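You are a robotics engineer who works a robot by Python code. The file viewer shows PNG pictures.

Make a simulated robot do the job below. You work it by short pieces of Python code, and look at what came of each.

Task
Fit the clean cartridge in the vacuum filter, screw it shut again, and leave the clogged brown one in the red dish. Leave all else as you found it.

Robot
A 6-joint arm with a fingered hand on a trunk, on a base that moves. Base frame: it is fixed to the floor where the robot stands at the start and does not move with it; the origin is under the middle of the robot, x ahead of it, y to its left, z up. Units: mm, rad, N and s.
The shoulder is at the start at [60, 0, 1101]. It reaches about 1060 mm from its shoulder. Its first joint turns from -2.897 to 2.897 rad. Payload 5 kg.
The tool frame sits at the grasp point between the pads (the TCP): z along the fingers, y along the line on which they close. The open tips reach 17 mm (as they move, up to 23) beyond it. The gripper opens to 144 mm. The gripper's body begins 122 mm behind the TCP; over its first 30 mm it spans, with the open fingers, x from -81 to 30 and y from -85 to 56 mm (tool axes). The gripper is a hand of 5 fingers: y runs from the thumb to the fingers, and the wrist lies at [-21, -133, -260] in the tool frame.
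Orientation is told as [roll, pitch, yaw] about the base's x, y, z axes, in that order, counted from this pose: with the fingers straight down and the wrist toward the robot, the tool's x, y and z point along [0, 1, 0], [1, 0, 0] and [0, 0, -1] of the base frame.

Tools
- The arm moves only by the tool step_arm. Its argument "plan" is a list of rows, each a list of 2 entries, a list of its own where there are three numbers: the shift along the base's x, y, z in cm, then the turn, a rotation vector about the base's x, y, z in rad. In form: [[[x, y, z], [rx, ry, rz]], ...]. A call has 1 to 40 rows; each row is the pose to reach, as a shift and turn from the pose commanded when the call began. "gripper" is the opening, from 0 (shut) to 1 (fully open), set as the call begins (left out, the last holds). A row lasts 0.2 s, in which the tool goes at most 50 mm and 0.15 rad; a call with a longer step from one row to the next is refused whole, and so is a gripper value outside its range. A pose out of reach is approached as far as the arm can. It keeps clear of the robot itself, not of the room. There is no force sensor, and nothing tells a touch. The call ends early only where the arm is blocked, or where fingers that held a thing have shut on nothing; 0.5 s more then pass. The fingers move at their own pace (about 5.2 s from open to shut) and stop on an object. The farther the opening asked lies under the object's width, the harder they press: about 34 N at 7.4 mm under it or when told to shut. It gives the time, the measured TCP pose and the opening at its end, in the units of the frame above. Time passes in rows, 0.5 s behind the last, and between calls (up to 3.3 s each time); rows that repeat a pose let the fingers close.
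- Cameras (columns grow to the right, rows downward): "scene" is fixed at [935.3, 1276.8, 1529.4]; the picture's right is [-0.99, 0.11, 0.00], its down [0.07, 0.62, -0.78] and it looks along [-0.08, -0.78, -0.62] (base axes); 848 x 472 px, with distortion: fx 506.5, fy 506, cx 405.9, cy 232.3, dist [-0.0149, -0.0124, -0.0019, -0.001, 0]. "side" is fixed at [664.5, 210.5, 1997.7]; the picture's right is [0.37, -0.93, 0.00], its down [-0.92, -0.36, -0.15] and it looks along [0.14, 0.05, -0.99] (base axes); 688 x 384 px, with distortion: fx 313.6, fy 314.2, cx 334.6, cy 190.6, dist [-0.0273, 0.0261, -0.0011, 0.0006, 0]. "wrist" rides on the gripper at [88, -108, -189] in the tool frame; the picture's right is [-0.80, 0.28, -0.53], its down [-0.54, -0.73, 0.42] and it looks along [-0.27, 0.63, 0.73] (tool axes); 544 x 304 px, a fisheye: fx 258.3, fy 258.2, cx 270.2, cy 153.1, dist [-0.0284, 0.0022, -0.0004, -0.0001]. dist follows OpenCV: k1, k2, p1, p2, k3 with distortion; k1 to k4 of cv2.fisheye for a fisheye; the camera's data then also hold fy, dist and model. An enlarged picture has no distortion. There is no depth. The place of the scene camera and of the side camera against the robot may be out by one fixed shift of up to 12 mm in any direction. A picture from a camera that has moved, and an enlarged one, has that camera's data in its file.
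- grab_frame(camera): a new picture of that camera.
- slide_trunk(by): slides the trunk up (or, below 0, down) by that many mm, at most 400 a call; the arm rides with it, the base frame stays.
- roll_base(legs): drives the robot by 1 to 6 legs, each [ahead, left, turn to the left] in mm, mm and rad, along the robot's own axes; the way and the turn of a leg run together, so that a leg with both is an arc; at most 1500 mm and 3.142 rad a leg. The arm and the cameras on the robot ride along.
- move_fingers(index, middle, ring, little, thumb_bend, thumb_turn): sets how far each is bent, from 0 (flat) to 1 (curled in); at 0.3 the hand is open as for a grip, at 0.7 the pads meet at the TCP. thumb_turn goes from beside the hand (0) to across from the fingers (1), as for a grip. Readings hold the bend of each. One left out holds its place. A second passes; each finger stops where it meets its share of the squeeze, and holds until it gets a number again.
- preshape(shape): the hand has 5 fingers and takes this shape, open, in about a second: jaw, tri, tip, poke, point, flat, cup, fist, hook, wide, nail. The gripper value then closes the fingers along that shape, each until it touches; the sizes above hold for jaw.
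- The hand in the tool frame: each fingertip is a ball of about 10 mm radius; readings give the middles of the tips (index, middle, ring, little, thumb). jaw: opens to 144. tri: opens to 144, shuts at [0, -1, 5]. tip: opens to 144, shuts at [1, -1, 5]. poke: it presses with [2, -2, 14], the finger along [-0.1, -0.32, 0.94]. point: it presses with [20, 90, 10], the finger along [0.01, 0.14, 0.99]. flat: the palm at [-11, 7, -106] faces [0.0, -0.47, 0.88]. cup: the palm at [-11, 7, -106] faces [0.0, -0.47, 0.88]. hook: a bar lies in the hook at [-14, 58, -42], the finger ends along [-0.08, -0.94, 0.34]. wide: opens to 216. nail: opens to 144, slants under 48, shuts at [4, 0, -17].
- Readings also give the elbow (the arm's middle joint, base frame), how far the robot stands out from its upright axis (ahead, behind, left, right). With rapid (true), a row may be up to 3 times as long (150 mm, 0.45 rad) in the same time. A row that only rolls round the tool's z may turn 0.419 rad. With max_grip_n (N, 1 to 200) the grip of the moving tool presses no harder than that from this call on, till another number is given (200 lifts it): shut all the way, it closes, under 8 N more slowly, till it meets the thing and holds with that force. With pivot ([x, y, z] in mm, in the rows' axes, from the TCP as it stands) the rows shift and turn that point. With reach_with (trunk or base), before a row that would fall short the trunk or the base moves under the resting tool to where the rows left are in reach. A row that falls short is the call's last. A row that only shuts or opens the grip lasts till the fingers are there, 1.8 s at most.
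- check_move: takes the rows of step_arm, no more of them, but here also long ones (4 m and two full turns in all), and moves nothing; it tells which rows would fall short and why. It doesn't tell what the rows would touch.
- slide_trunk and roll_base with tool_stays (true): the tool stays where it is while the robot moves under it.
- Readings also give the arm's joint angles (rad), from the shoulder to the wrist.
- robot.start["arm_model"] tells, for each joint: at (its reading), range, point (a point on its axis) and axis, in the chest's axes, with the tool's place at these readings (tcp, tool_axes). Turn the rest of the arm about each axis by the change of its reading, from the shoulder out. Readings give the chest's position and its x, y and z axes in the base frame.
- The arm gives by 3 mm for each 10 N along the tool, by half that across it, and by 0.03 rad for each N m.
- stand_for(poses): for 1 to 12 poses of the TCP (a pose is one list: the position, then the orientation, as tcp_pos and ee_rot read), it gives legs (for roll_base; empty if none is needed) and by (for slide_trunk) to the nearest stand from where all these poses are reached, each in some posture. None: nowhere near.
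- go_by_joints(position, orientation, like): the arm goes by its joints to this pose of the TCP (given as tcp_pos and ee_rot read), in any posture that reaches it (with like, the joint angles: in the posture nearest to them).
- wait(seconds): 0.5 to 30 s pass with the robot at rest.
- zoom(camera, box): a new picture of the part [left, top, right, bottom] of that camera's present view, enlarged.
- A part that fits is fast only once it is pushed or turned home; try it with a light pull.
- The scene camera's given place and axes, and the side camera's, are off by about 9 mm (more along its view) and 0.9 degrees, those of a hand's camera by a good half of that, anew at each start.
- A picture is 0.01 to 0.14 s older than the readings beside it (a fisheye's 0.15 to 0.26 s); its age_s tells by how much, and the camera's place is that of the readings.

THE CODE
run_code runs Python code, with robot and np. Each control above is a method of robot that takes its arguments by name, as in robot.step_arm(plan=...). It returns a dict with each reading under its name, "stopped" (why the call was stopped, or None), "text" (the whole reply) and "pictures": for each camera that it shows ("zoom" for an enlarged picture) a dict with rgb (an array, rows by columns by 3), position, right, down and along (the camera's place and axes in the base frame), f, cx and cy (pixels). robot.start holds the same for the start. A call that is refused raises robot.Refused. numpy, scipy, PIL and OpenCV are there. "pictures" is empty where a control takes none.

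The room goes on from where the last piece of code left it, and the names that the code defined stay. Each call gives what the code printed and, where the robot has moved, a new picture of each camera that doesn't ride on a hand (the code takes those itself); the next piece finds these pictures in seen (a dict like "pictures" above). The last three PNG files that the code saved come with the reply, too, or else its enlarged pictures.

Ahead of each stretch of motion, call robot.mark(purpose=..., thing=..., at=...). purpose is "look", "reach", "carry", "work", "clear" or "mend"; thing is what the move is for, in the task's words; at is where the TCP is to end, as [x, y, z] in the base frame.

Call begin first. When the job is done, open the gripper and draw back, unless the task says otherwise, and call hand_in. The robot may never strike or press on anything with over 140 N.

Request:
begin()

```text
The code runs in /workdir/runs/start0.
time: 0.0
tcp_pos: [503.2, -147.4, 1048.2]
ee_rot: [0.001, 0.0, 0.001]
gripper_width: 143.7
shape: jaw
bend: [0.3, 0.3, 0.3, 0.3, 0.3, 0.97]
fingertips: [[8.8, 82.0, 5.0], [-16.8, 81.6, 6.4], [-38.7, 82.8, 0.6], [-61.5, 80.3, -26.0], [0.6, -83.5, 2.8]]
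joint angles: [0.503, -0.204, 0.0, 2.234, 0.361, 0.695, -1.054]
elbow: [34.0, 15.7, 1455.6]
trunk travel left (down, up): [-510.0, 80.0]
robot x, y, heading: [-1.4, -1.0, -0.001]
stands out: [610.0, 319.0, 319.0, 319.0]
chest position: [-0.0, 0.4, 1100.1]
chest axes: [[1.0, 0.0, -0.0004], [0.0, 1.0, -0.0001], [0.0004, 0.0001, 1.0]]
at 0 s; pictures: scene, side
```

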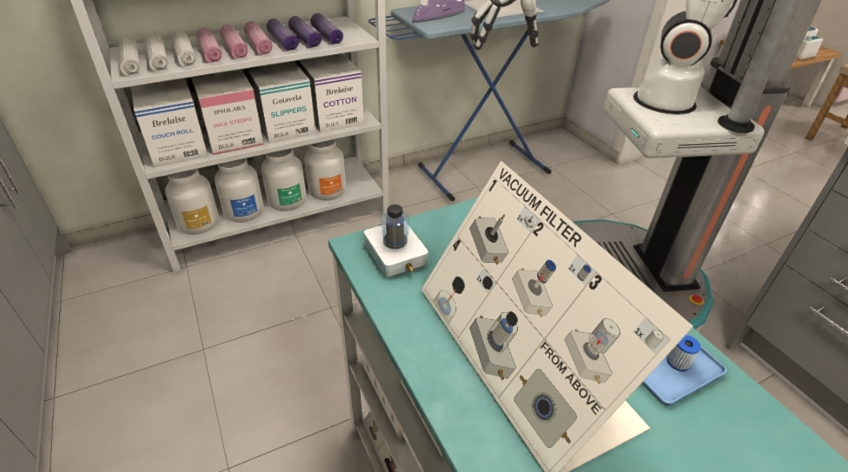

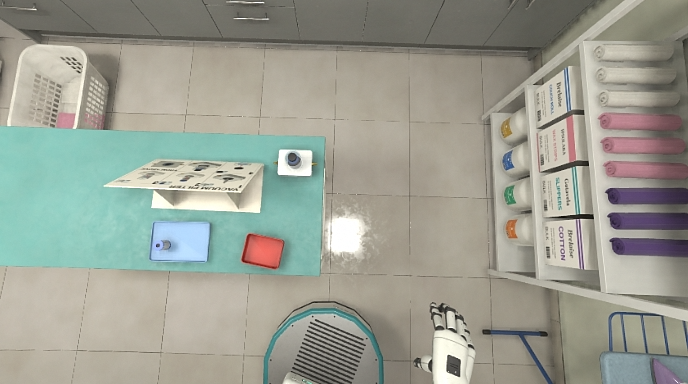

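```python
from PIL import Image
import json
print({k:v for k,v in robot.start.items() if k not in ('pictures','text')})
for c,p in robot.start['pictures'].items():
    print(c,{k:v for k,v in p.items() if k!='rgb'})
def sv(p,n): Image.fromarray(p['rgb']).save(n)
z1=robot.zoom(camera='scene',box=[410,150,710,472]); sv(z1['pictures']['zoom'],'z1.png')
print({k:(v if k!='rgb' else v.shape) for k,v in z1['pictures']['zoom'].items()})
z2=robot.zoom(camera='scene',box=[345,190,455,290]); sv(z2['pictures']['zoom'],'z2.png')
z3=robot.zoom(camera='scene',box=[630,320,740,410]); sv(z3['pictures']['zoom'],'z3.png')
```

```text
{'stopped': None, 'time': 0.0, 'tcp_pos': [503.2, -147.4, 1048.2], 'ee_rot': [0.001, 0.0, 0.001], 'gripper_width': 143.7, 'shape': 'jaw', 'bend': [0.3, 0.3, 0.3, 0.3, 0.3, 0.97], 'fingertips': [[8.8, 82.0, 5.0], [-16.8, 81.6, 6.4], [-38.7, 82.8, 0.6], [-61.5, 80.3, -26.0], [0.6, -83.5, 2.8]], 'joint angles': [0.503, -0.204, 0.0, 2.234, 0.361, 0.695, -1.054], 'elbow': [34.0, 15.7, 1455.6], 'trunk travel left (down, up)': [-510.0, 80.0], 'robot x, y, heading': [-1.4, -1.0, -0.001], 'stands out': [610.0, 319.0, 319.0, 319.0], 'chest position': [-0.0, 0.4, 1100.1], 'chest axes': [[1.0, 0.0, -0.0004], [0.0, 1.0, -0.0001], [0.0004, 0.0001, 1.0]], 'arm_model': {'at': [0.50265, -0.20438, 0.0, 2.23385, 0.36216, 0.69394, -1.05348], 'range': [[-2.86234, 2.86234], [-1.46608, 2.05949], [0.0, 0.0], [0.03491, 2.56563], [-2.86234, 2.86234], [-2.86234, 2.86234], [-3.00197, 3.00197]], 'point': [[59.6, -0.1, -171.4], [59.6, -0.1, 0.3], [40.7, 10.3, 104.2], [30.1, 16.0, 354.6], [148.5, -49.1, 331.6], [367.7, -169.5, 208.1], [409.9, -169.5, 152.2]], 'axis': [[0.0004, 0.0001, -1.0], [0.4817, 0.8763, 0.0003], [0.0, 0.0, 0.0], [0.4817, 0.8763, 0.0003], [0.7859, -0.4319, -0.4425], [0.9021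, 0.4282, 0.054], [0.6022, 0.0, -0.7983]], 'slides': [False, False, False, False, False, False, False], 'tcp': [501.2, -148.2, -52.0], 'tool_axes': [[0.0001, 1.0, 0.0001], [1.0, -0.0001, 0.0005], [0.0005, 0.0001, -1.0]]}}
scene {'position': array([ 935.3, 1276.8, 1529.4]), 'right': array([-0.9943,  0.1069,  0.    ]), 'down': array([ 0.0667,  0.6203, -0.7815]), 'along': array([-0.0835, -0.7771, -0.6239]), 'f': 506.5, 'cx': 405.9, 'cy': 232.3, 'fy': 506.0, 'dist': array([-0.0149, -0.0124, -0.0019, -0.001 ,  0.    ]), 'model': 'radial', 'age_s': 0.103}
wrist {'position': array([ 395.2,  -59.2, 1234.5]), 'right': array([ 0.2837, -0.7963,  0.5343]), 'down': array([-0.7261, -0.5423, -0.4227]), 'along': array([ 0.6264, -0.268 , -0.732 ]), 'f': 258.3, 'cx': 270.2, 'cy': 153.1, 'fy': 258.2, 'dist': array([-0.0284,  0.0022, -0.0004, -0.0001]), 'model': 'fisheye', 'age_s': 0.222}
side {'position': array([ 664.5,  210.5, 1997.7]), 'right': array([ 0.3666, -0.9304,  0.    ]), 'down': array([-0.92  , -0.3625, -0.1491]), 'along': array([ 0.1387,  0.0547, -0.9888]), 'f': 313.6, 'cx': 334.6, 'cy': 190.6, 'fy': 314.2, 'dist': array([-0.0273,  0.0261, -0.0011,  0.0006,  0.    ]), 'model': 'radial', 'age_s': 0.108}
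{'position': array([ 935.3, 1276.8, 1529.4]), 'right': array([-0.9943,  0.1069,  0.    ]), 'down': array([ 0.0667,  0.6203, -0.7815]), 'along': array([-0.0835, -0.7771, -0.6239]), 'f': 735.5, 'cx': 196.2, 'cy': 120.0, 'age_s': 0.103, 'rgb': (475, 848, 3)}
at 0 s; pictures: z1.png, z2.png, z3.png
```

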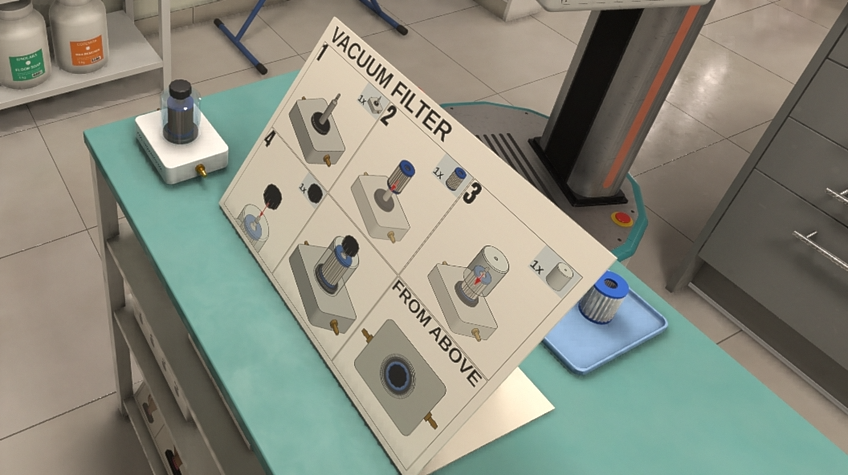

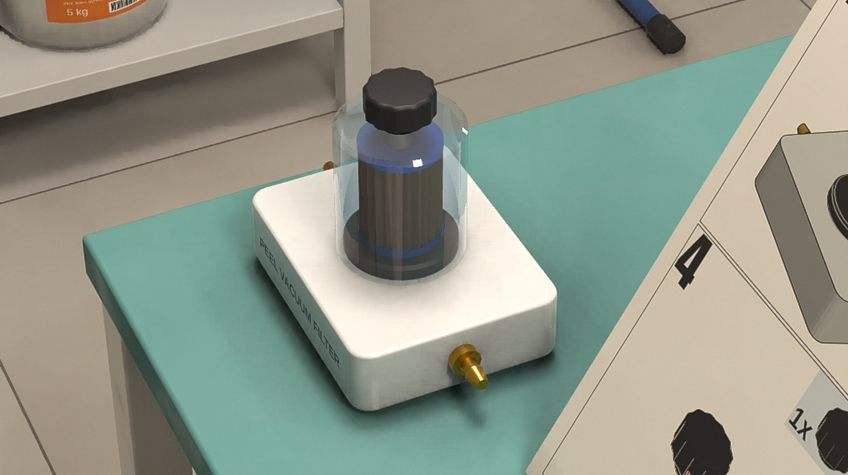

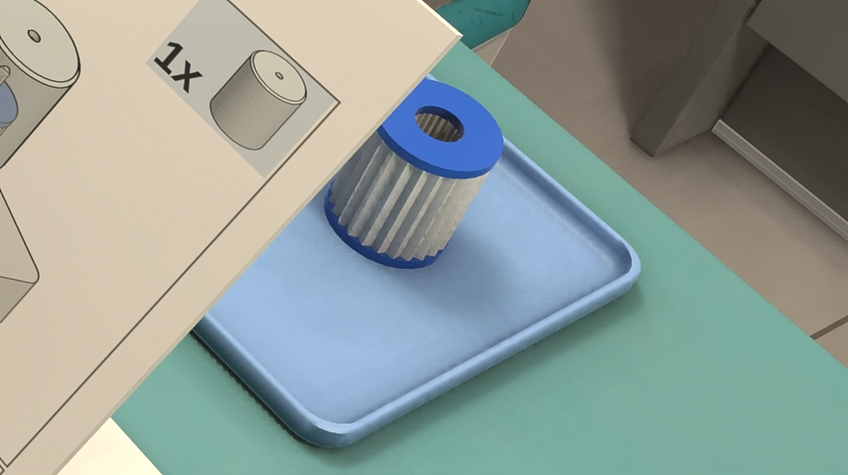

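```python
Z={}
def zm(cam,box,n):
    z=robot.zoom(camera=cam,box=box)['pictures']['zoom']; Z[n]=z; sv(z,n+'.png'); return z
Z['filt_s']=z2['pictures']['zoom']; Z['cart_s']=z3['pictures']['zoom']
zm('scene',[455,195,555,275],'a1');zm('scene',[505,245,615,325],'a2');zm('scene',[425,265,535,385],'a3')
```

```text
at 0 s; pictures: a1.png, a2.png, a3.png
```

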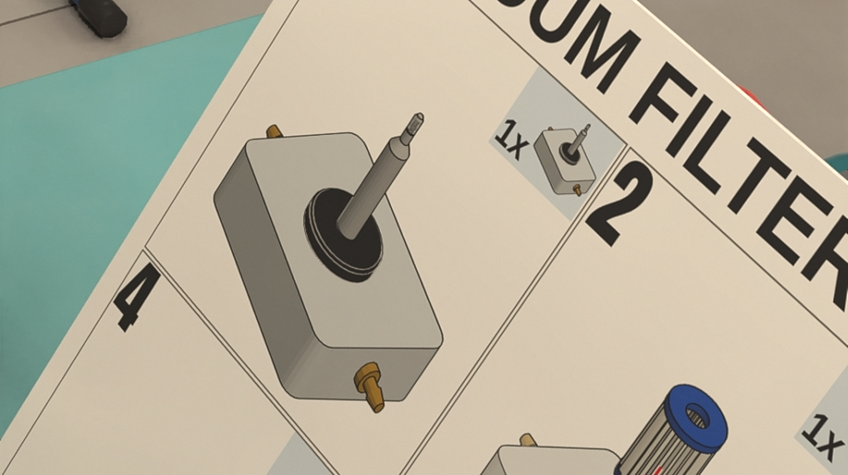

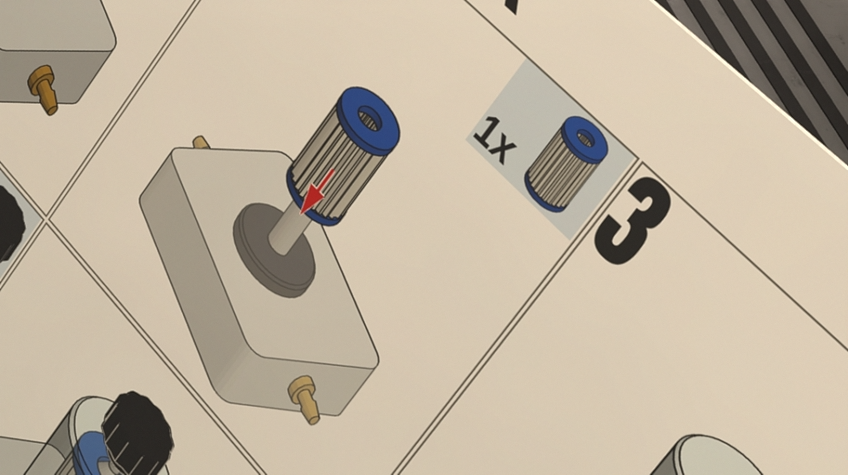

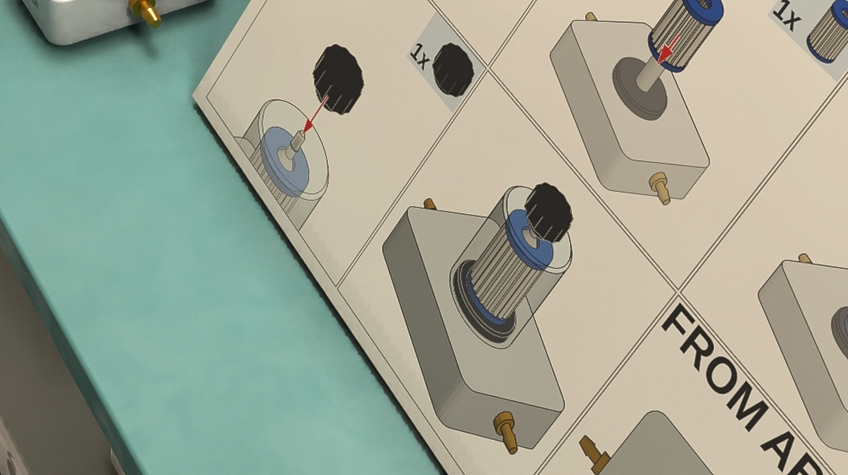

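```python
zm('side',[255,135,335,190],'filt_t');zm('side',[135,205,225,275],'cart_t');zm('side',[90,120,345,285],'table_t')
```

```text
at 0 s; pictures: filt_t.png, cart_t.png, table_t.png
```

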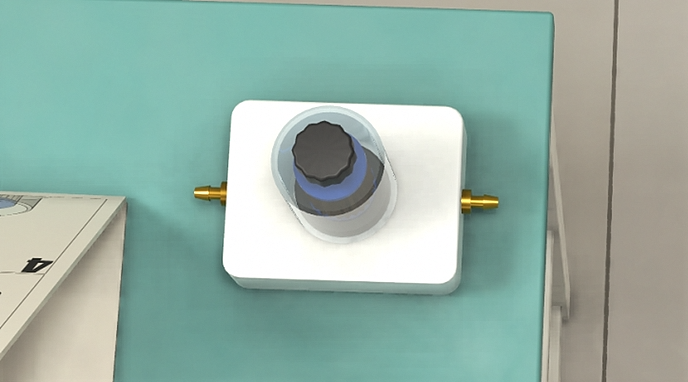

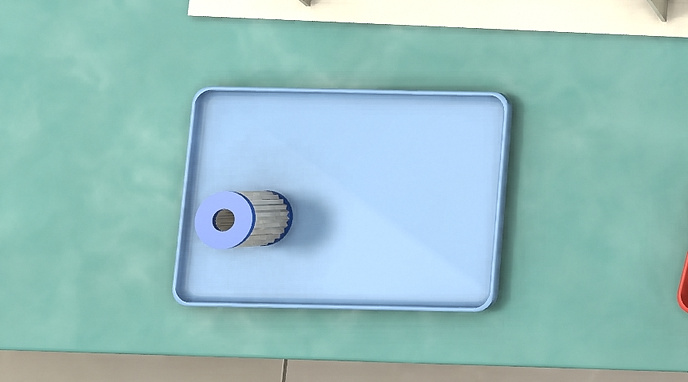

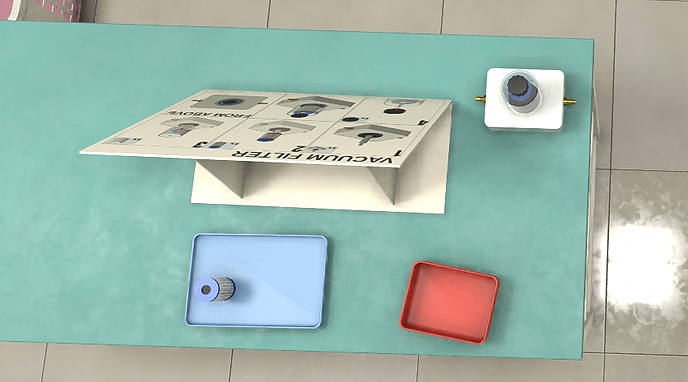

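```python
import cv2
np.set_printoptions(precision=1,suppress=True)
def ray(p,uv):
    u,v=uv
    if 'dist' in p and p.get('model') is not None:
        K=np.array([[p['f'],0,p['cx']],[0,p.get('fy',p['f']),p['cy']],[0,0,1.]])
        pt=np.array([[[u,v]]],float)
        if p['model']=='fisheye': n=cv2.fisheye.undistortPoints(pt,K,np.array(p['dist'],float))[0,0]
        else: n=cv2.undistortPoints(pt,K,np.array(p['dist'],float))[0,0]
    else: n=np.array([(u-p['cx'])/p['f'],(v-p['cy'])/p['f']])
    d=n[0]*np.array(p['right'])+n[1]*np.array(p['down'])+np.array(p['along'])
    return np.array(p['position'],float),d/np.linalg.norm(d)
def proj(p,X):
    X=np.atleast_2d(X).astype(float)-p['position']
    c=np.stack([X@p['right'],X@p['down'],X@p['along']],1)
    if 'dist' in p and p.get('model') is not None:
        K=np.array([[p['f'],0,p['cx']],[0,p.get('fy',p['f']),p['cy']],[0,0,1.]])
        if p['model']=='fisheye': o=cv2.fisheye.projectPoints(c[None],np.zeros(3),np.zeros(3),K,np.array(p['dist'],float))[0][0]
        else: o=cv2.projectPoints(c,np.zeros(3),np.zeros(3),K,np.array(p['dist'],float))[0][:,0]
        return o
    return np.stack([c[:,0]/c[:,2]*p['f']+p['cx'],c[:,1]/c[:,2]*p['f']+p['cy']],1)
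def tri(*obs):
    A=np.zeros((3,3));b=np.zeros(3);R=[ray(p,uv) for p,uv in obs]
    for o,d in R:
        M=np.eye(3)-np.outer(d,d);A+=M;b+=M@o
    X=np.linalg.solve(A,b)
    return X,[round(float(np.linalg.norm(np.cross(X-o,d))),1) for o,d in R]
def onz(p,uv,z):
    o,d=ray(p,uv); return o+d*(z-o[2])/d[2]
S0=robot.start['pictures']['scene'];T0=robot.start['pictures']['side']
Z['board_s']=z1['pictures']['zoom']
print('knob top',tri((Z['filt_s'],(400,89)),(Z['filt_t'],(323,150))))
print('table corner',tri((Z['filt_s'],(84,237)),(Z['filt_t'],(553,13))))
print('nozzle tip',tri((Z['filt_s'],(481,385)),(Z['filt_t'],(194,192))))
print('cart top',tri((Z['cart_s'],(439,124)),(Z['cart_t'],(224,220))))
print('board top corner A',tri((Z['board_s'],(334,17)),(Z['table_t'],(397,167))))
print('board top corner B',tri((Z['board_s'],(616,258)),(Z['table_t'],(79,152))))
print('board low corner A',tri((Z['board_s'],(220,204)),(Z['table_t'],(452,101))))
print('tray corner',tri((Z['cart_s'],(638,262)),(Z['cart_t'],(176,303))))
```

```text
knob top (array([870.1, 452.7, 930.6]), [1.1, 1.1])
table corner (array([1014.9,  389.6,  810.4]), [0.8, 0.8])
nozzle tip (array([842.9, 532.1, 830.2]), [0.0, 0.0])
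cart top (array([406.4, 791.3, 860.1]), [0.9, 0.9])
board top corner A (array([ 685.8,  523.9, 1070.4]), [0.5, 0.5])
board top corner B (array([ 552.2,  918.1, 1068.4]), [1.0, 1.0])
board low corner A (array([827.1, 570.9, 813.2]), [0.3, 0.3])
tray corner (array([335.1, 819.3, 814.8]), [2.2, 2.2])
at 0 s; pictures: none, as the robot has not moved
```

```python
T=Z['table_t']
for n,uv,z in [('tab far right',(594,39),808),('tab near right',(582,359),808),('tab near left',(0,341),808),('tab far left',(0,21),808),
 ('red1',(415,261),830),('red2',(499,277),830),('red3',(484,345),830),('red4',(400,328),830),
 ('blue1',(192,234),816),('blue2',(328,236),816),('blue3',(321,328),816),('blue4',(185,326),816),
 ('foot1',(444,214),810),('foot2',(191,203),810)]:
    print(n,onz(T,uv,z))
F=Z['filt_t'];Fs=Z['filt_s']
for uv in [(232,99),(464,107),(457,285),(223,277)]: print(onz(F,uv,846))
print(tri((Fs,(356,359)),(F,(235,102))),tri((Fs,(557,290)),(F,(226,273))),tri((Fs,(254,194)),(F,(460,111))))
zm('scene',[370,198,420,256],'f2s');zm('side',[278,146,310,174],'f2t');zm('scene',[560,300,680,395],'a4')
print(Z['f2s']['f'],Z['f2t']['f'],Fs['f'],F['f'])
```

```text
tab far right [1016.9  389.7  808. ]
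tab near right [516.  210.4 808. ]
tab near left [ 199.3 1090.7  808. ]
tab far left [ 672.8 1350.5  808. ]
red1 [562.2 516.3 830. ]
red2 [588.2 381.2 830. ]
red3 [482. 362. 830.]
red4 [457.4 495.8 830. ]
blue1 [467.6 876.  816. ]
blue2 [545.9 668.3 816. ]
blue3 [408.6 616.8 816. ]
blue4 [331.7 820.7 816. ]
foot1 [648.1 508.2 810. ]
foot2 [511.8 903.7 810. ]
[895.8 528.9 846. ]
[938.  409.5 846. ]
[845.1 375.9 846. ]
[803.  494.7 846. ]
(array([895.2, 526.8, 845.4]), [0.2, 0.2]) (array([805.4, 493.8, 847.3]), [0.1, 0.1]) (array([934.2, 410.8, 846.2]), [0.9, 0.9])
4145.2 4290.2 2404.2 2180.3
at 0 s; pictures: f2s.png, f2t.png, a4.png
```

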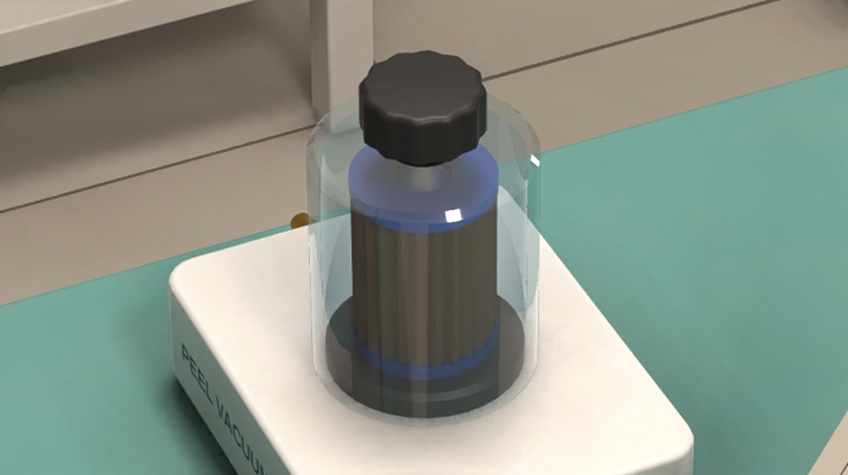

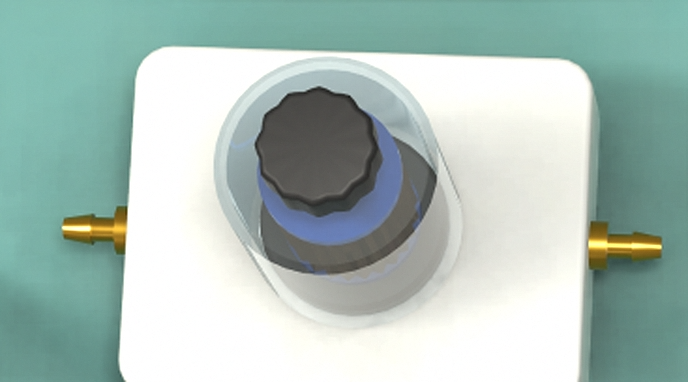

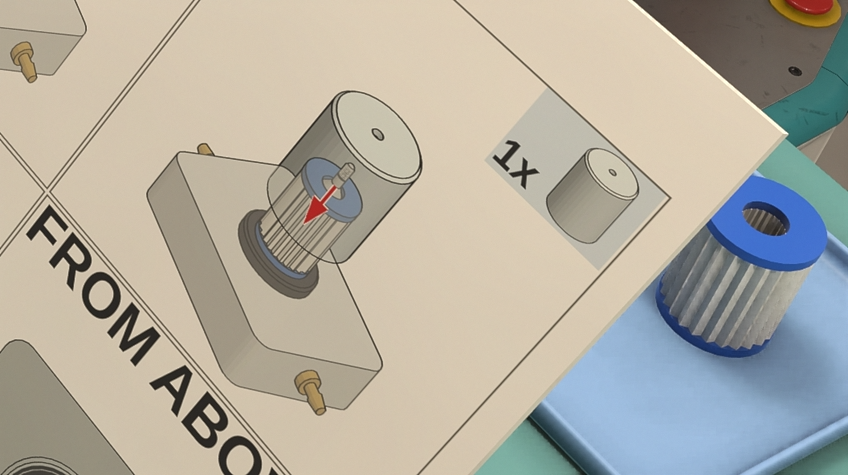

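```python
def circ(c,r,n=72,ax=None):
    t=np.linspace(0,2*np.pi,n+1); return np.stack([c[0]+r*np.cos(t),c[1]+r*np.sin(t),np.full_like(t,c[2])],1)
def overlay(p,curves,name,scale=1,col=(255,0,0)):
    im=p['rgb'].copy()
    if scale!=1: im=cv2.resize(im,None,fx=scale,fy=scale,interpolation=cv2.INTER_CUBIC)
    for c in curves:
        uv=(proj(p,c)+0.5)*scale-0.5
        for q in uv:
            if np.all(np.abs(q)<1e4): cv2.circle(im,(int(round(q[0]*8)),int(round(q[1]*8))),8,col,-1,cv2.LINE_AA,3)
    Image.fromarray(im).save(name)
K,e=tri((Z['f2s'],(423,86)),(Z['f2t'],(316,146)));print(K,e)
cs=[circ([K[0],K[1],z],r) for z,r in [(K[2],16),(K[2]-14,16),(914,29),(846,29),(904,19),(854,19),(846,25.5),(854,25.5)]]
overlay(Z['f2s'],cs,'o1.png',2);overlay(Z['f2t'],cs,'o2.png',2)
w=robot.grab_frame(camera='wrist')['pictures']['wrist'];overlay(w,[],'w.png',2)
```

```text
[869.9 452.4 931. ] [0.9, 0.9]
at 0 s; pictures: o1.png, o2.png, w.png
```

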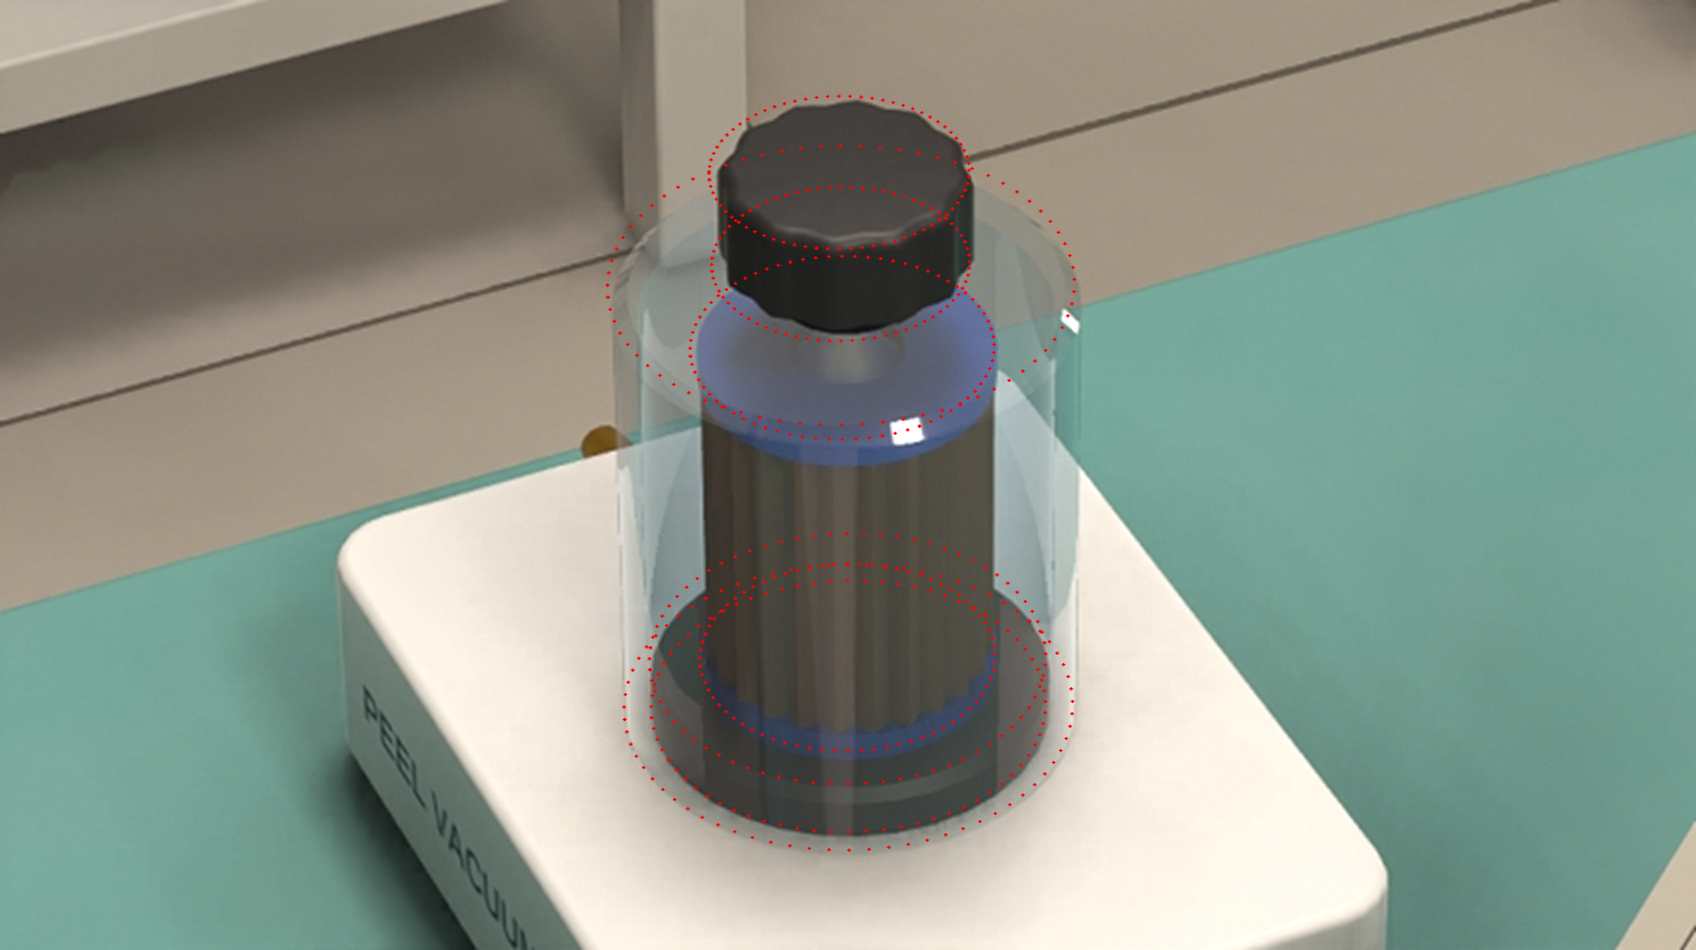

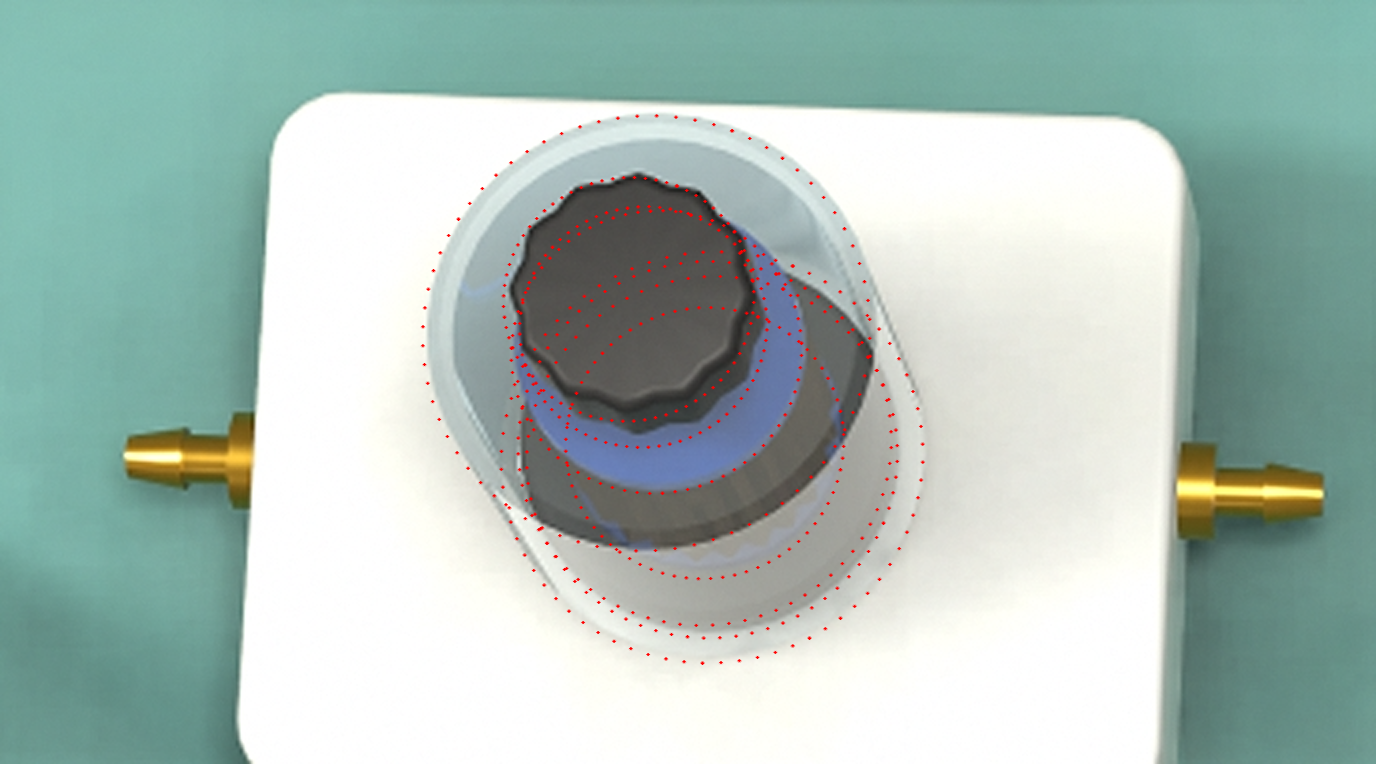

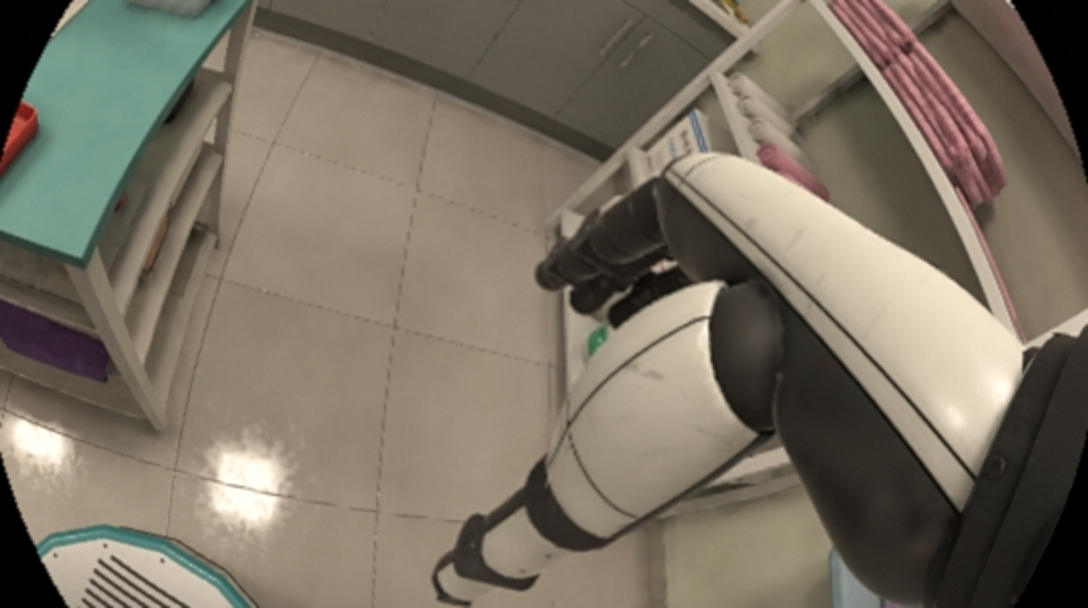

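```python
from scipy.spatial.transform import Rotation as Rot
from scipy.optimize import least_squares
AM=robot.start['arm_model']
q0=np.array(AM['at']);PT=np.array(AM['point']);AX=np.array(AM['axis']);RG=np.array(AM['range'])
R0=np.array([[0,1,0],[1,0,0],[0,0,-1.]]).T
def Rof(rpy): return Rot.from_euler('xyz',rpy).as_matrix()@R0
def rod(a,t):
    a=a/np.linalg.norm(a);Kk=np.array([[0,-a[2],a[1]],[a[2],0,-a[0]],[-a[1],a[0],0]]);return np.eye(3)+np.sin(t)*Kk+(1-np.cos(t))*Kk@Kk
J=[0,1,3,4,5,6]
def fk(q):
    R=np.eye(3);t=np.zeros(3);pts=[];axs=[]
    for i in J:
        pts.append(R@PT[i]+t);axs.append(R@AX[i])
        Ri=rod(AX[i],q[i]-q0[i]); t=t+R@(PT[i]-Ri@PT[i]); R=R@Ri
    return R@np.array(AM['tcp'])+t,R@np.array(AM['tool_axes']).T,np.array(pts),np.array(axs)
def ik(p,R,q,it=60):
    q=q.copy()
    for k in range(it):
        pp,RR,pts,axs=fk(q)
        e=np.r_[p-pp,300*Rot.from_matrix(R@RR.T).as_rotvec()]
        if np.linalg.norm(e)<0.05: break
        Jm=np.vstack([np.cross(axs,pp-pts).T,300*axs.T])
        dq=np.linalg.solve(Jm.T@Jm+25*np.eye(6),Jm.T@e)
        dq*=min(1,0.3/np.abs(dq).max())
        q[J]+=dq;q=np.clip(q,RG[:,0],RG[:,1])
    return q,np.linalg.norm(e)
def Rz(a): return rod(np.array([0,0,1.]),a)
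def ikw(p,R,q,st):
    H=Rz(st[2]);return ik(H.T@(np.array(p)-[st[0],st[1],st[3]]),H.T@R,q)
th=np.arctan2(389.7-210.4,1016.9-516);print(th)
U=np.array([np.cos(th),np.sin(th),0]);V=np.array([-np.sin(th),np.cos(th),0])
def uv(p): return np.array([np.dot(p[:2],U[:2]),np.dot(p[:2],V[:2])])
def xy(u,v,z=0): return u*U+v*V+[0,0,z]
for n,p in [('filter',K),('boardTopA',[685.8,523.9]),('boardTopB',[552.2,918.1]),('boardLowA',[827.1,570.9]),('red',[522,439]),('cart',[406.4,791.3]),('nr',[516,210.4]),('fr',[1016.9,389.7]),('foot',[648,508])]: print(n,uv(np.array(p)))
np.set_printoptions(precision=2,suppress=True)
def scan(p,st,y0):
    q,e=ikw(p,Rof([0,0,y0]),q0,st);out={}
    for s in (1,-1):
        qq=q.copy()
        for k in range(0,33):
            y=y0+s*k*0.1;qn,e=ikw(p,Rof([0,0,y]),qq,st)
            if e>1: break
            qq=qn;out[round(y,2)]=qq
    return dict(sorted(out.items()))
for u_,v_,z_ in [(200,150,1100),(200,150,1000),(200,150,1180)]:
    b=xy(u_,v_);o=scan([870,452,930],[b[0],b[1],th,z_],th)
    print(u_,v_,z_)
    for y in list(o)[::3]: print('  ',round(y-th,2),o[y])
zm('side',[385,285,505,384],'h1');zm('scene',[440,0,570,70],'h2');zm('scene',[560,0,848,340],'h3')
```

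```text
0.34374462912272447
filter [971.5 132.8]
boardTopA [822.2 262.1]
boardTopB [829.3 678.3]
boardLowA [971.1 258.8]
red [639.4 237.4]
cart [649.3 608. ]
nr [556.7  24.2]
fr [1088.7   24.2]
foot [781.3 259.9]
200 150 1100
   -2.0 [-0.15  1.2   0.    0.46 -1.39  2.3   1.26]
   -1.7 [-0.16  0.97  0.    0.89 -1.19  1.83  1.4 ]
   -1.4 [-0.16  0.82  0.    1.16 -1.12  1.48  1.39]
   -1.1 [-0.14  0.7   0.    1.35 -1.07  1.17  1.31]
   -0.8 [-0.1   0.61  0.    1.5  -0.99  0.88  1.17]
   -0.5 [-0.05  0.56  0.    1.59 -0.83  0.61  0.9 ]
   -0.2 [ 0.02  0.53  0.    1.62 -0.41  0.42  0.33]
   0.1 [ 0.09  0.55  0.    1.6   0.21  0.43 -0.56]
   0.4 [ 0.15  0.6   0.    1.51  0.48  0.64 -1.19]
   0.7 [ 0.19  0.69  0.    1.37  0.49  0.91 -1.58]
   1.0 [ 0.21  0.8   0.    1.18  0.38  1.21 -1.89]
   1.3 [ 0.21  0.95  0.    0.93  0.22  1.54 -2.17]
   1.6 [ 0.2   1.16  0.    0.54 -0.01  1.96 -2.47]
200 150 1000
   -1.9 [-0.16  1.18  0.    0.27 -1.65  2.56  0.86]
   -1.6 [-0.17  0.85  0.    0.84 -1.26  1.93  1.18]
   -1.3 [-0.16  0.69  0.    1.11 -1.13  1.57  1.16]
   -1.0 [-0.13  0.57  0.    1.3  -1.02  1.25  1.06]
   -0.7 [-0.09  0.49  0.    1.44 -0.87  0.97  0.86]
   -0.4 [-0.03  0.44  0.    1.51 -0.62  0.74  0.51]
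   -0.1 [ 0.04  0.43  0.    1.52 -0.23  0.63 -0.06]
   0.2 [ 0.11  0.46  0.    1.48  0.14  0.71 -0.7 ]
   0.5 [ 0.16  0.53  0.    1.37  0.31  0.92 -1.21]
   0.8 [ 0.2   0.63  0.    1.21  0.31  1.19 -1.59]
   1.1 [ 0.21  0.78  0.    0.98  0.21  1.51 -1.92]
   1.4 [ 0.21  0.98  0.    0.63  0.03  1.9  -2.24]
200 150 1180
   -2.1 [-0.14  1.45  0.    0.21 -1.43  2.41  1.26]
   -1.8 [-0.16  1.11  0.    0.83 -1.16  1.81  1.53]
   -1.5 [-0.17  0.96  0.    1.11 -1.11  1.46  1.53]
   -1.2 [-0.15  0.84  0.    1.33 -1.1   1.15  1.49]
   -0.9 [-0.12  0.75  0.    1.49 -1.09  0.86  1.41]
   -0.6 [-0.07  0.69  0.    1.59 -1.05  0.57  1.25]
   -0.3 [-0.    0.66  0.    1.65 -0.79  0.32  0.86]
   -0.0 [ 0.07  0.66  0.    1.64  0.15  0.23 -0.31]
   0.3 [ 0.13  0.7   0.    1.58  0.67  0.42 -1.2 ]
   0.6 [ 0.18  0.77  0.    1.46  0.66  0.7  -1.6 ]
   0.9 [ 0.21  0.86  0.    1.28  0.54  0.99 -1.87]
   1.2 [ 0.22  0.99  0.    1.06  0.36  1.3  -2.12]
   1.5 [ 0.21  1.15  0.    0.75  0.15  1.66 -2.38]
at 0 s; pictures: h1.png, h2.png, h3.png
```

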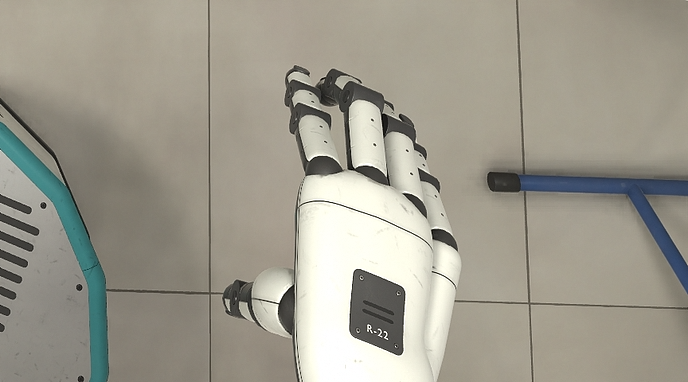

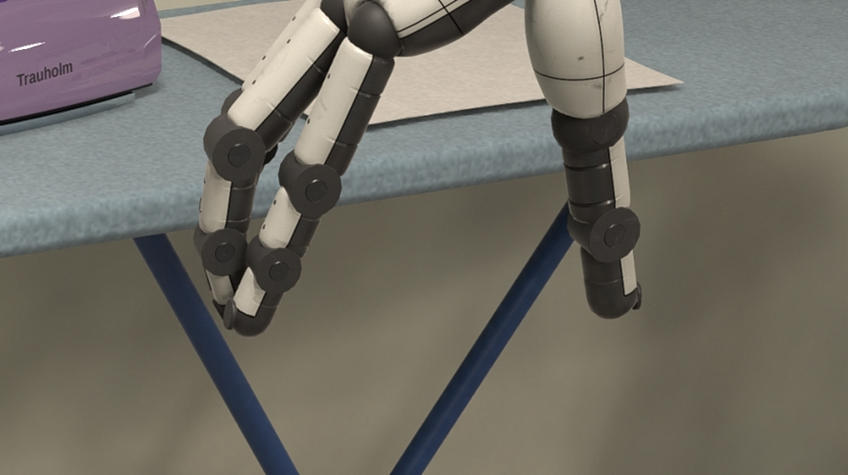

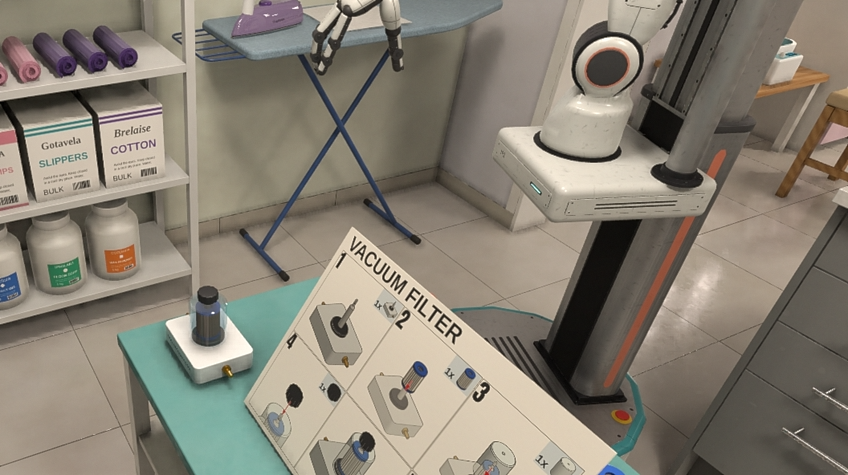

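```python
for u_,v_,z_,h in [(210,0,1000,0.15),(230,-90,1000,0.3),(230,-90,960,0.3),(230,-90,1040,0.3),(280,-190,1000,0.45)]:
    b=xy(u_,v_);st=[b[0],b[1],th+h,z_];o=scan([870,452,945],st,th+h)
    ks=list(o);print((u_,v_,z_),'corner dist',np.hypot(557-u_,24-v_).round(),'range',round(ks[0]-th,2),round(ks[-1]-th,2))
    for n,p,y in [('knobpark',xy(740,95,828),0.5),('bowlpark',xy(840,110,867),0.5),('red',xy(639,237,852),0.5),('red',xy(639,237,852),0.8),('cart',xy(649,608,850),0.5),('cart',xy(649,608,850),1.0),('filt',xy(971,133,890),0.5),('filt',xy(971,133,1010),0.5)]:
        q,e=ikw(p,Rof([0,0,th+y]),np.array([0,0.4,0,1.6,0,0.6,-0.2]),st);print('   ',n,y,q,round(e,1))
```

```text
(210, 0, 1000) corner dist 348.0 range -1.65 1.65
    knobpark 0.5 [ 0.14  0.03  0.    2.34  0.9   0.4  -1.47] 0.0
    bowlpark 0.5 [ 0.11  0.21  0.    2.    0.56  0.5  -1.15] 0.0
    red 0.5 [-0.35 -0.2   0.    2.5  -0.07  0.23 -0.04] 0.0
    red 0.8 [-0.23 -0.16  0.    2.46  0.71  0.4  -1.22] 0.0
    cart 0.5 [-0.93  0.53  0.    1.58 -0.83  0.67  0.89] 0.0
    cart 1.0 [-0.82  0.51  0.    1.61 -0.06  0.44 -0.18] 0.0
    filt 0.5 [ 0.08  0.52  0.    1.49  0.3   0.68 -0.93] 0.0
    filt 0.5 [ 0.08  0.44  0.    1.31  0.09  0.96 -0.85] 0.0
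(230, -90, 1000) corner dist 346.0 range -1.5 1.8
    knobpark 0.5 [ 0.06  0.01  0.    2.36  0.76  0.25 -1.08] 0.0
    bowlpark 0.5 [ 0.08  0.19  0.    2.02  0.41  0.4  -0.81] 0.0
    red 0.5 [-0.45 -0.1   0.    2.4  -0.69  0.3   0.72] 0.0
    red 0.8 [-0.33 -0.09  0.    2.39  0.41  0.26 -0.67] 0.0
    cart 0.5 [-0.87  0.71  0.    1.29 -0.82  0.82  0.83] 0.0
    cart 1.0 [-0.77  0.67  0.    1.35 -0.23  0.55 -0.01] 0.0
    filt 0.5 [ 0.09  0.5   0.    1.52  0.19  0.61 -0.7 ] 0.0
    filt 0.5 [ 0.09  0.42  0.    1.34  0.01  0.9  -0.65] 0.0
(230, -90, 960) corner dist 346.0 range -1.4 1.7
    knobpark 0.5 [ 0.06 -0.07  0.    2.32  0.46  0.35 -0.82] 0.0
    bowlpark 0.5 [ 0.08  0.13  0.    1.98  0.28  0.5  -0.73] 0.0
    red 0.5 [-0.45 -0.18  0.    2.36 -0.54  0.42  0.5 ] 0.0
    red 0.8 [-0.33 -0.16  0.    2.35  0.22  0.39 -0.54] 0.0
    cart 0.5 [-0.87  0.67  0.    1.24 -0.8   0.9   0.75] 0.0
    cart 1.0 [-0.77  0.63  0.    1.31 -0.24  0.64 -0.05] 0.0
    filt 0.5 [ 0.09  0.46  0.    1.47  0.13  0.7  -0.67] 0.0
    filt 0.5 [ 0.09  0.41  0.    1.25 -0.04  1.01 -0.65] 0.0
(230, -90, 1040) corner dist 346.0 range -1.6 1.8
    knobpark 0.5 [ 0.06  0.1   0.    2.38  1.33  0.18 -1.63] 0.0
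    bowlpark 0.5 [ 0.08  0.25  0.    2.05  0.6   0.31 -0.97] 0.0
    red 0.5 [-0.45 -0.01  0.    2.44 -1.08  0.2   1.17] 0.0
    red 0.8 [-0.33 -0.    0.    2.42  0.86  0.15 -1.07] 0.0
    cart 0.5 [-0.87  0.75  0.    1.31 -0.86  0.76  0.92] 0.0
    cart 1.0 [-0.77  0.72  0.    1.38 -0.22  0.47  0.03] 0.0
    filt 0.5 [ 0.09  0.54  0.    1.56  0.27  0.52 -0.74] 0.0
    filt 0.5 [ 0.09  0.44  0.    1.41  0.07  0.8  -0.66] 0.0
(280, -190, 1000) corner dist 350.0 range -1.45 1.95
    knobpark 0.5 [-0.08 -0.02  0.    2.39 -0.19  0.15  0.14] 0.0
    bowlpark 0.5 [ 0.    0.15  0.    2.07  0.03  0.32 -0.23] 0.0
    red 0.5 [-0.56  0.01  0.    2.29 -0.98  0.46  1.13] 0.0
    red 0.8 [-0.46 -0.01  0.    2.3  -0.37  0.25  0.32] 0.0
    cart 0.5 [-0.83  0.96  0.    0.85 -0.85  1.07  0.74] 0.0
    cart 1.0 [-0.74  0.87  0.    1.01 -0.38  0.74  0.11] 0.0
    filt 0.5 [ 0.07  0.45  0.    1.59  0.02  0.53 -0.37] 0.0
    filt 0.5 [ 0.07  0.37  0.    1.41 -0.11  0.84 -0.39] 0.0
at 0 s; pictures: none, as the robot has not moved
```

```python
LOG=[]
def show(r):
    global last
    last=r
    print({k:r[k] for k in ['stopped','time','tcp_pos','ee_rot','gripper_width','bend','fingertips','joint angles','robot x, y, heading','chest position'] if k in r})
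def snap(name):
    d={'r':last,'wrist':robot.grab_frame(camera='wrist')['pictures']['wrist']}
    SN[name]=d; return d
SN={'start':{'r':robot.start,'wrist':w,'scene':Z['h2'],'side':Z['h1']}}
robot.mark(purpose='reach',thing='knob of the vacuum filter',at=[870,452,937])
show(robot.roll_base(legs=[[208,-5,0.54]]))
show(robot.slide_trunk(by=-115,tool_stays=True))
show(robot.preshape(shape='tri'))
d=snap('stand');overlay(d['wrist'],[circ(K,16)],'w.png',2)
```

```text
{'stopped': None, 'time': 2.0, 'tcp_pos': [710.4, 182.9, 1048.7], 'ee_rot': [-0.001, 0.001, 0.541], 'gripper_width': 143.6, 'bend': [0.3, 0.3, 0.3, 0.3, 0.3, 0.97], 'fingertips': [[8.8, 82.0, 5.0], [-16.8, 81.6, 6.4], [-38.7, 82.8, 0.6], [-61.3, 80.5, -26.2], [0.6, -83.5, 2.8]], 'joint angles': [0.501, -0.204, 0.0, 2.232, 0.358, 0.695, -1.049], 'robot x, y, heading': [200.7, 49.7, 0.541], 'chest position': [204.2, 52.4, 1100.5]}
{'stopped': None, 'time': 4.2, 'tcp_pos': [709.4, 182.1, 1048.8], 'ee_rot': [-0.001, 0.0, 0.539], 'gripper_width': 143.6, 'bend': [0.3, 0.3, 0.3, 0.3, 0.3, 0.97], 'fingertips': [[8.8, 82.0, 5.0], [-16.8, 81.6, 6.4], [-38.7, 82.8, 0.6], [-61.3, 80.5, -26.2], [0.6, -83.5, 2.8]], 'joint angles': [0.503, -0.278, 0.0, 2.014, 0.124, 1.004, -0.944], 'robot x, y, heading': [200.8, 49.6, 0.539], 'chest position': [204.6, 51.5, 987.2]}
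{'stopped': None, 'time': 5.2, 'tcp_pos': [709.3, 182.0, 1048.5], 'ee_rot': [-0.001, 0.0, 0.539], 'gripper_width': 142.0, 'bend': [0.31, 0.3, 0.94, 0.93, 0.31, 0.97], 'fingertips': [[12.1, 81.3, 5.5], [-12.7, 82.2, 6.5], [-36.3, -10.1, -76.0], [-52.0, -13.7, -80.5], [0.6, -83.5, 2.8]], 'joint angles': [0.503, -0.279, 0.0, 2.016, 0.124, 1.004, -0.942], 'robot x, y, heading': [200.8, 49.6, 0.539], 'chest position': [204.6, 51.5, 987.2]}
at 5 s; pictures: scene, side, w.png
```

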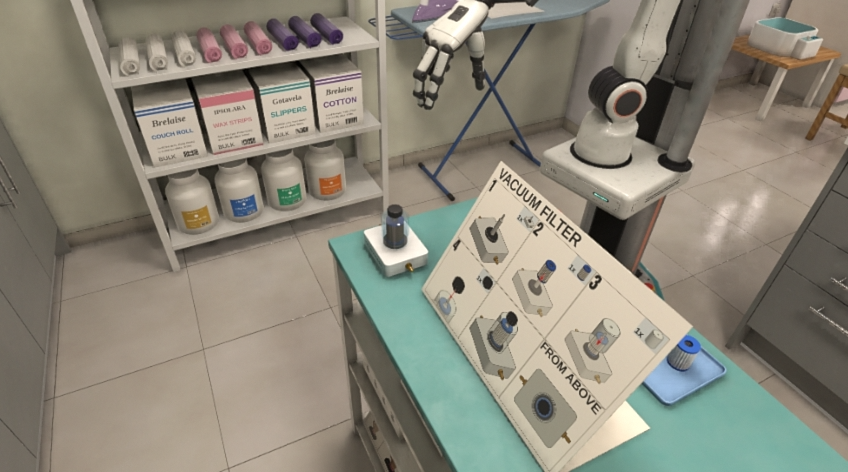

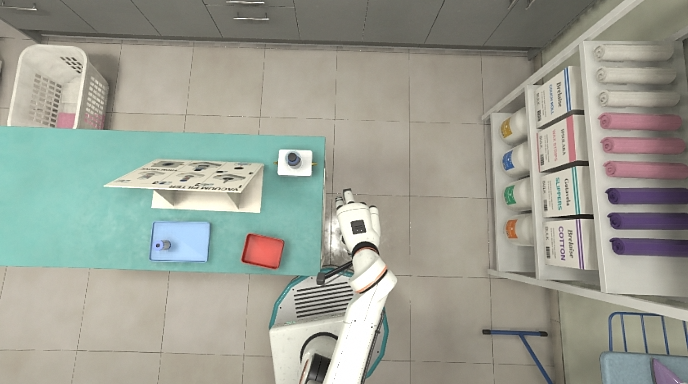

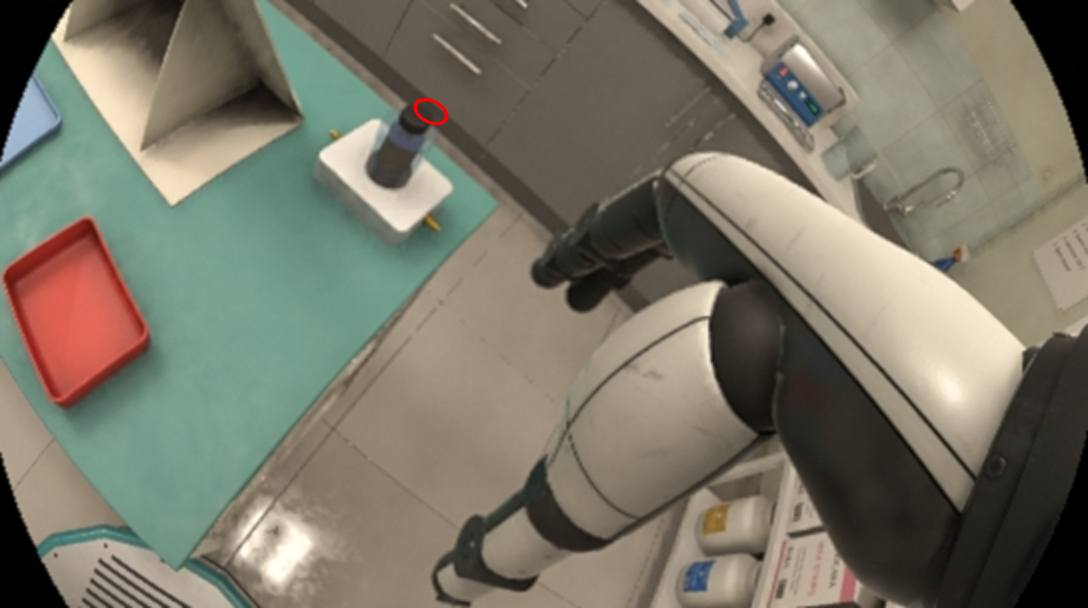

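```python
def tips(r): return np.array(r['tcp_pos'])+np.array(r['fingertips'])@Rof(r['ee_rot']).T
def ball(p,c,r=10,n=36):
    d=c-p['position'];d/=np.linalg.norm(d);a=np.cross(d,[0.1,0.2,1.]);a/=np.linalg.norm(a);b=np.cross(d,a);t=np.linspace(0,2*np.pi,n)
    return c+r*(np.outer(np.cos(t),a)+np.outer(np.sin(t),b))
def zat(cam,X,half,n):
    base={'scene':S0,'side':T0}.get(cam) or robot.grab_frame(camera='wrist')['pictures']['wrist']
    u,v=proj(base,X)[0];H,W=base['rgb'].shape[:2]
    hv=half*H/W
    return zm(cam,[max(0,int(round(u-half))),max(0,int(round(v-hv))),min(W,int(round(u+half))),min(H,int(round(v+hv)))],n)
tp=tips(last)
z=zat('scene',last['tcp_pos'],70,'st_s');overlay(z,[ball(z,c) for c in tp],'o1.png',2)
z=zm('wrist',[150,40,260,125],'st_w');overlay(z,[],'o2.png',2)
z=zm('wrist',[200,100,330,304],'st_w2');overlay(z,[ball(z,c) for c in tp],'o3.png',2)
print(z['position'],z['right'],z['f'],z['cx'],z['cy'])
```

```text
[ 572.4  203.7 1235.8] [ 0.65 -0.54  0.53] 599.6 286.9 128.7
at 5 s; pictures: o2.png, st_w2.png, o3.png
```

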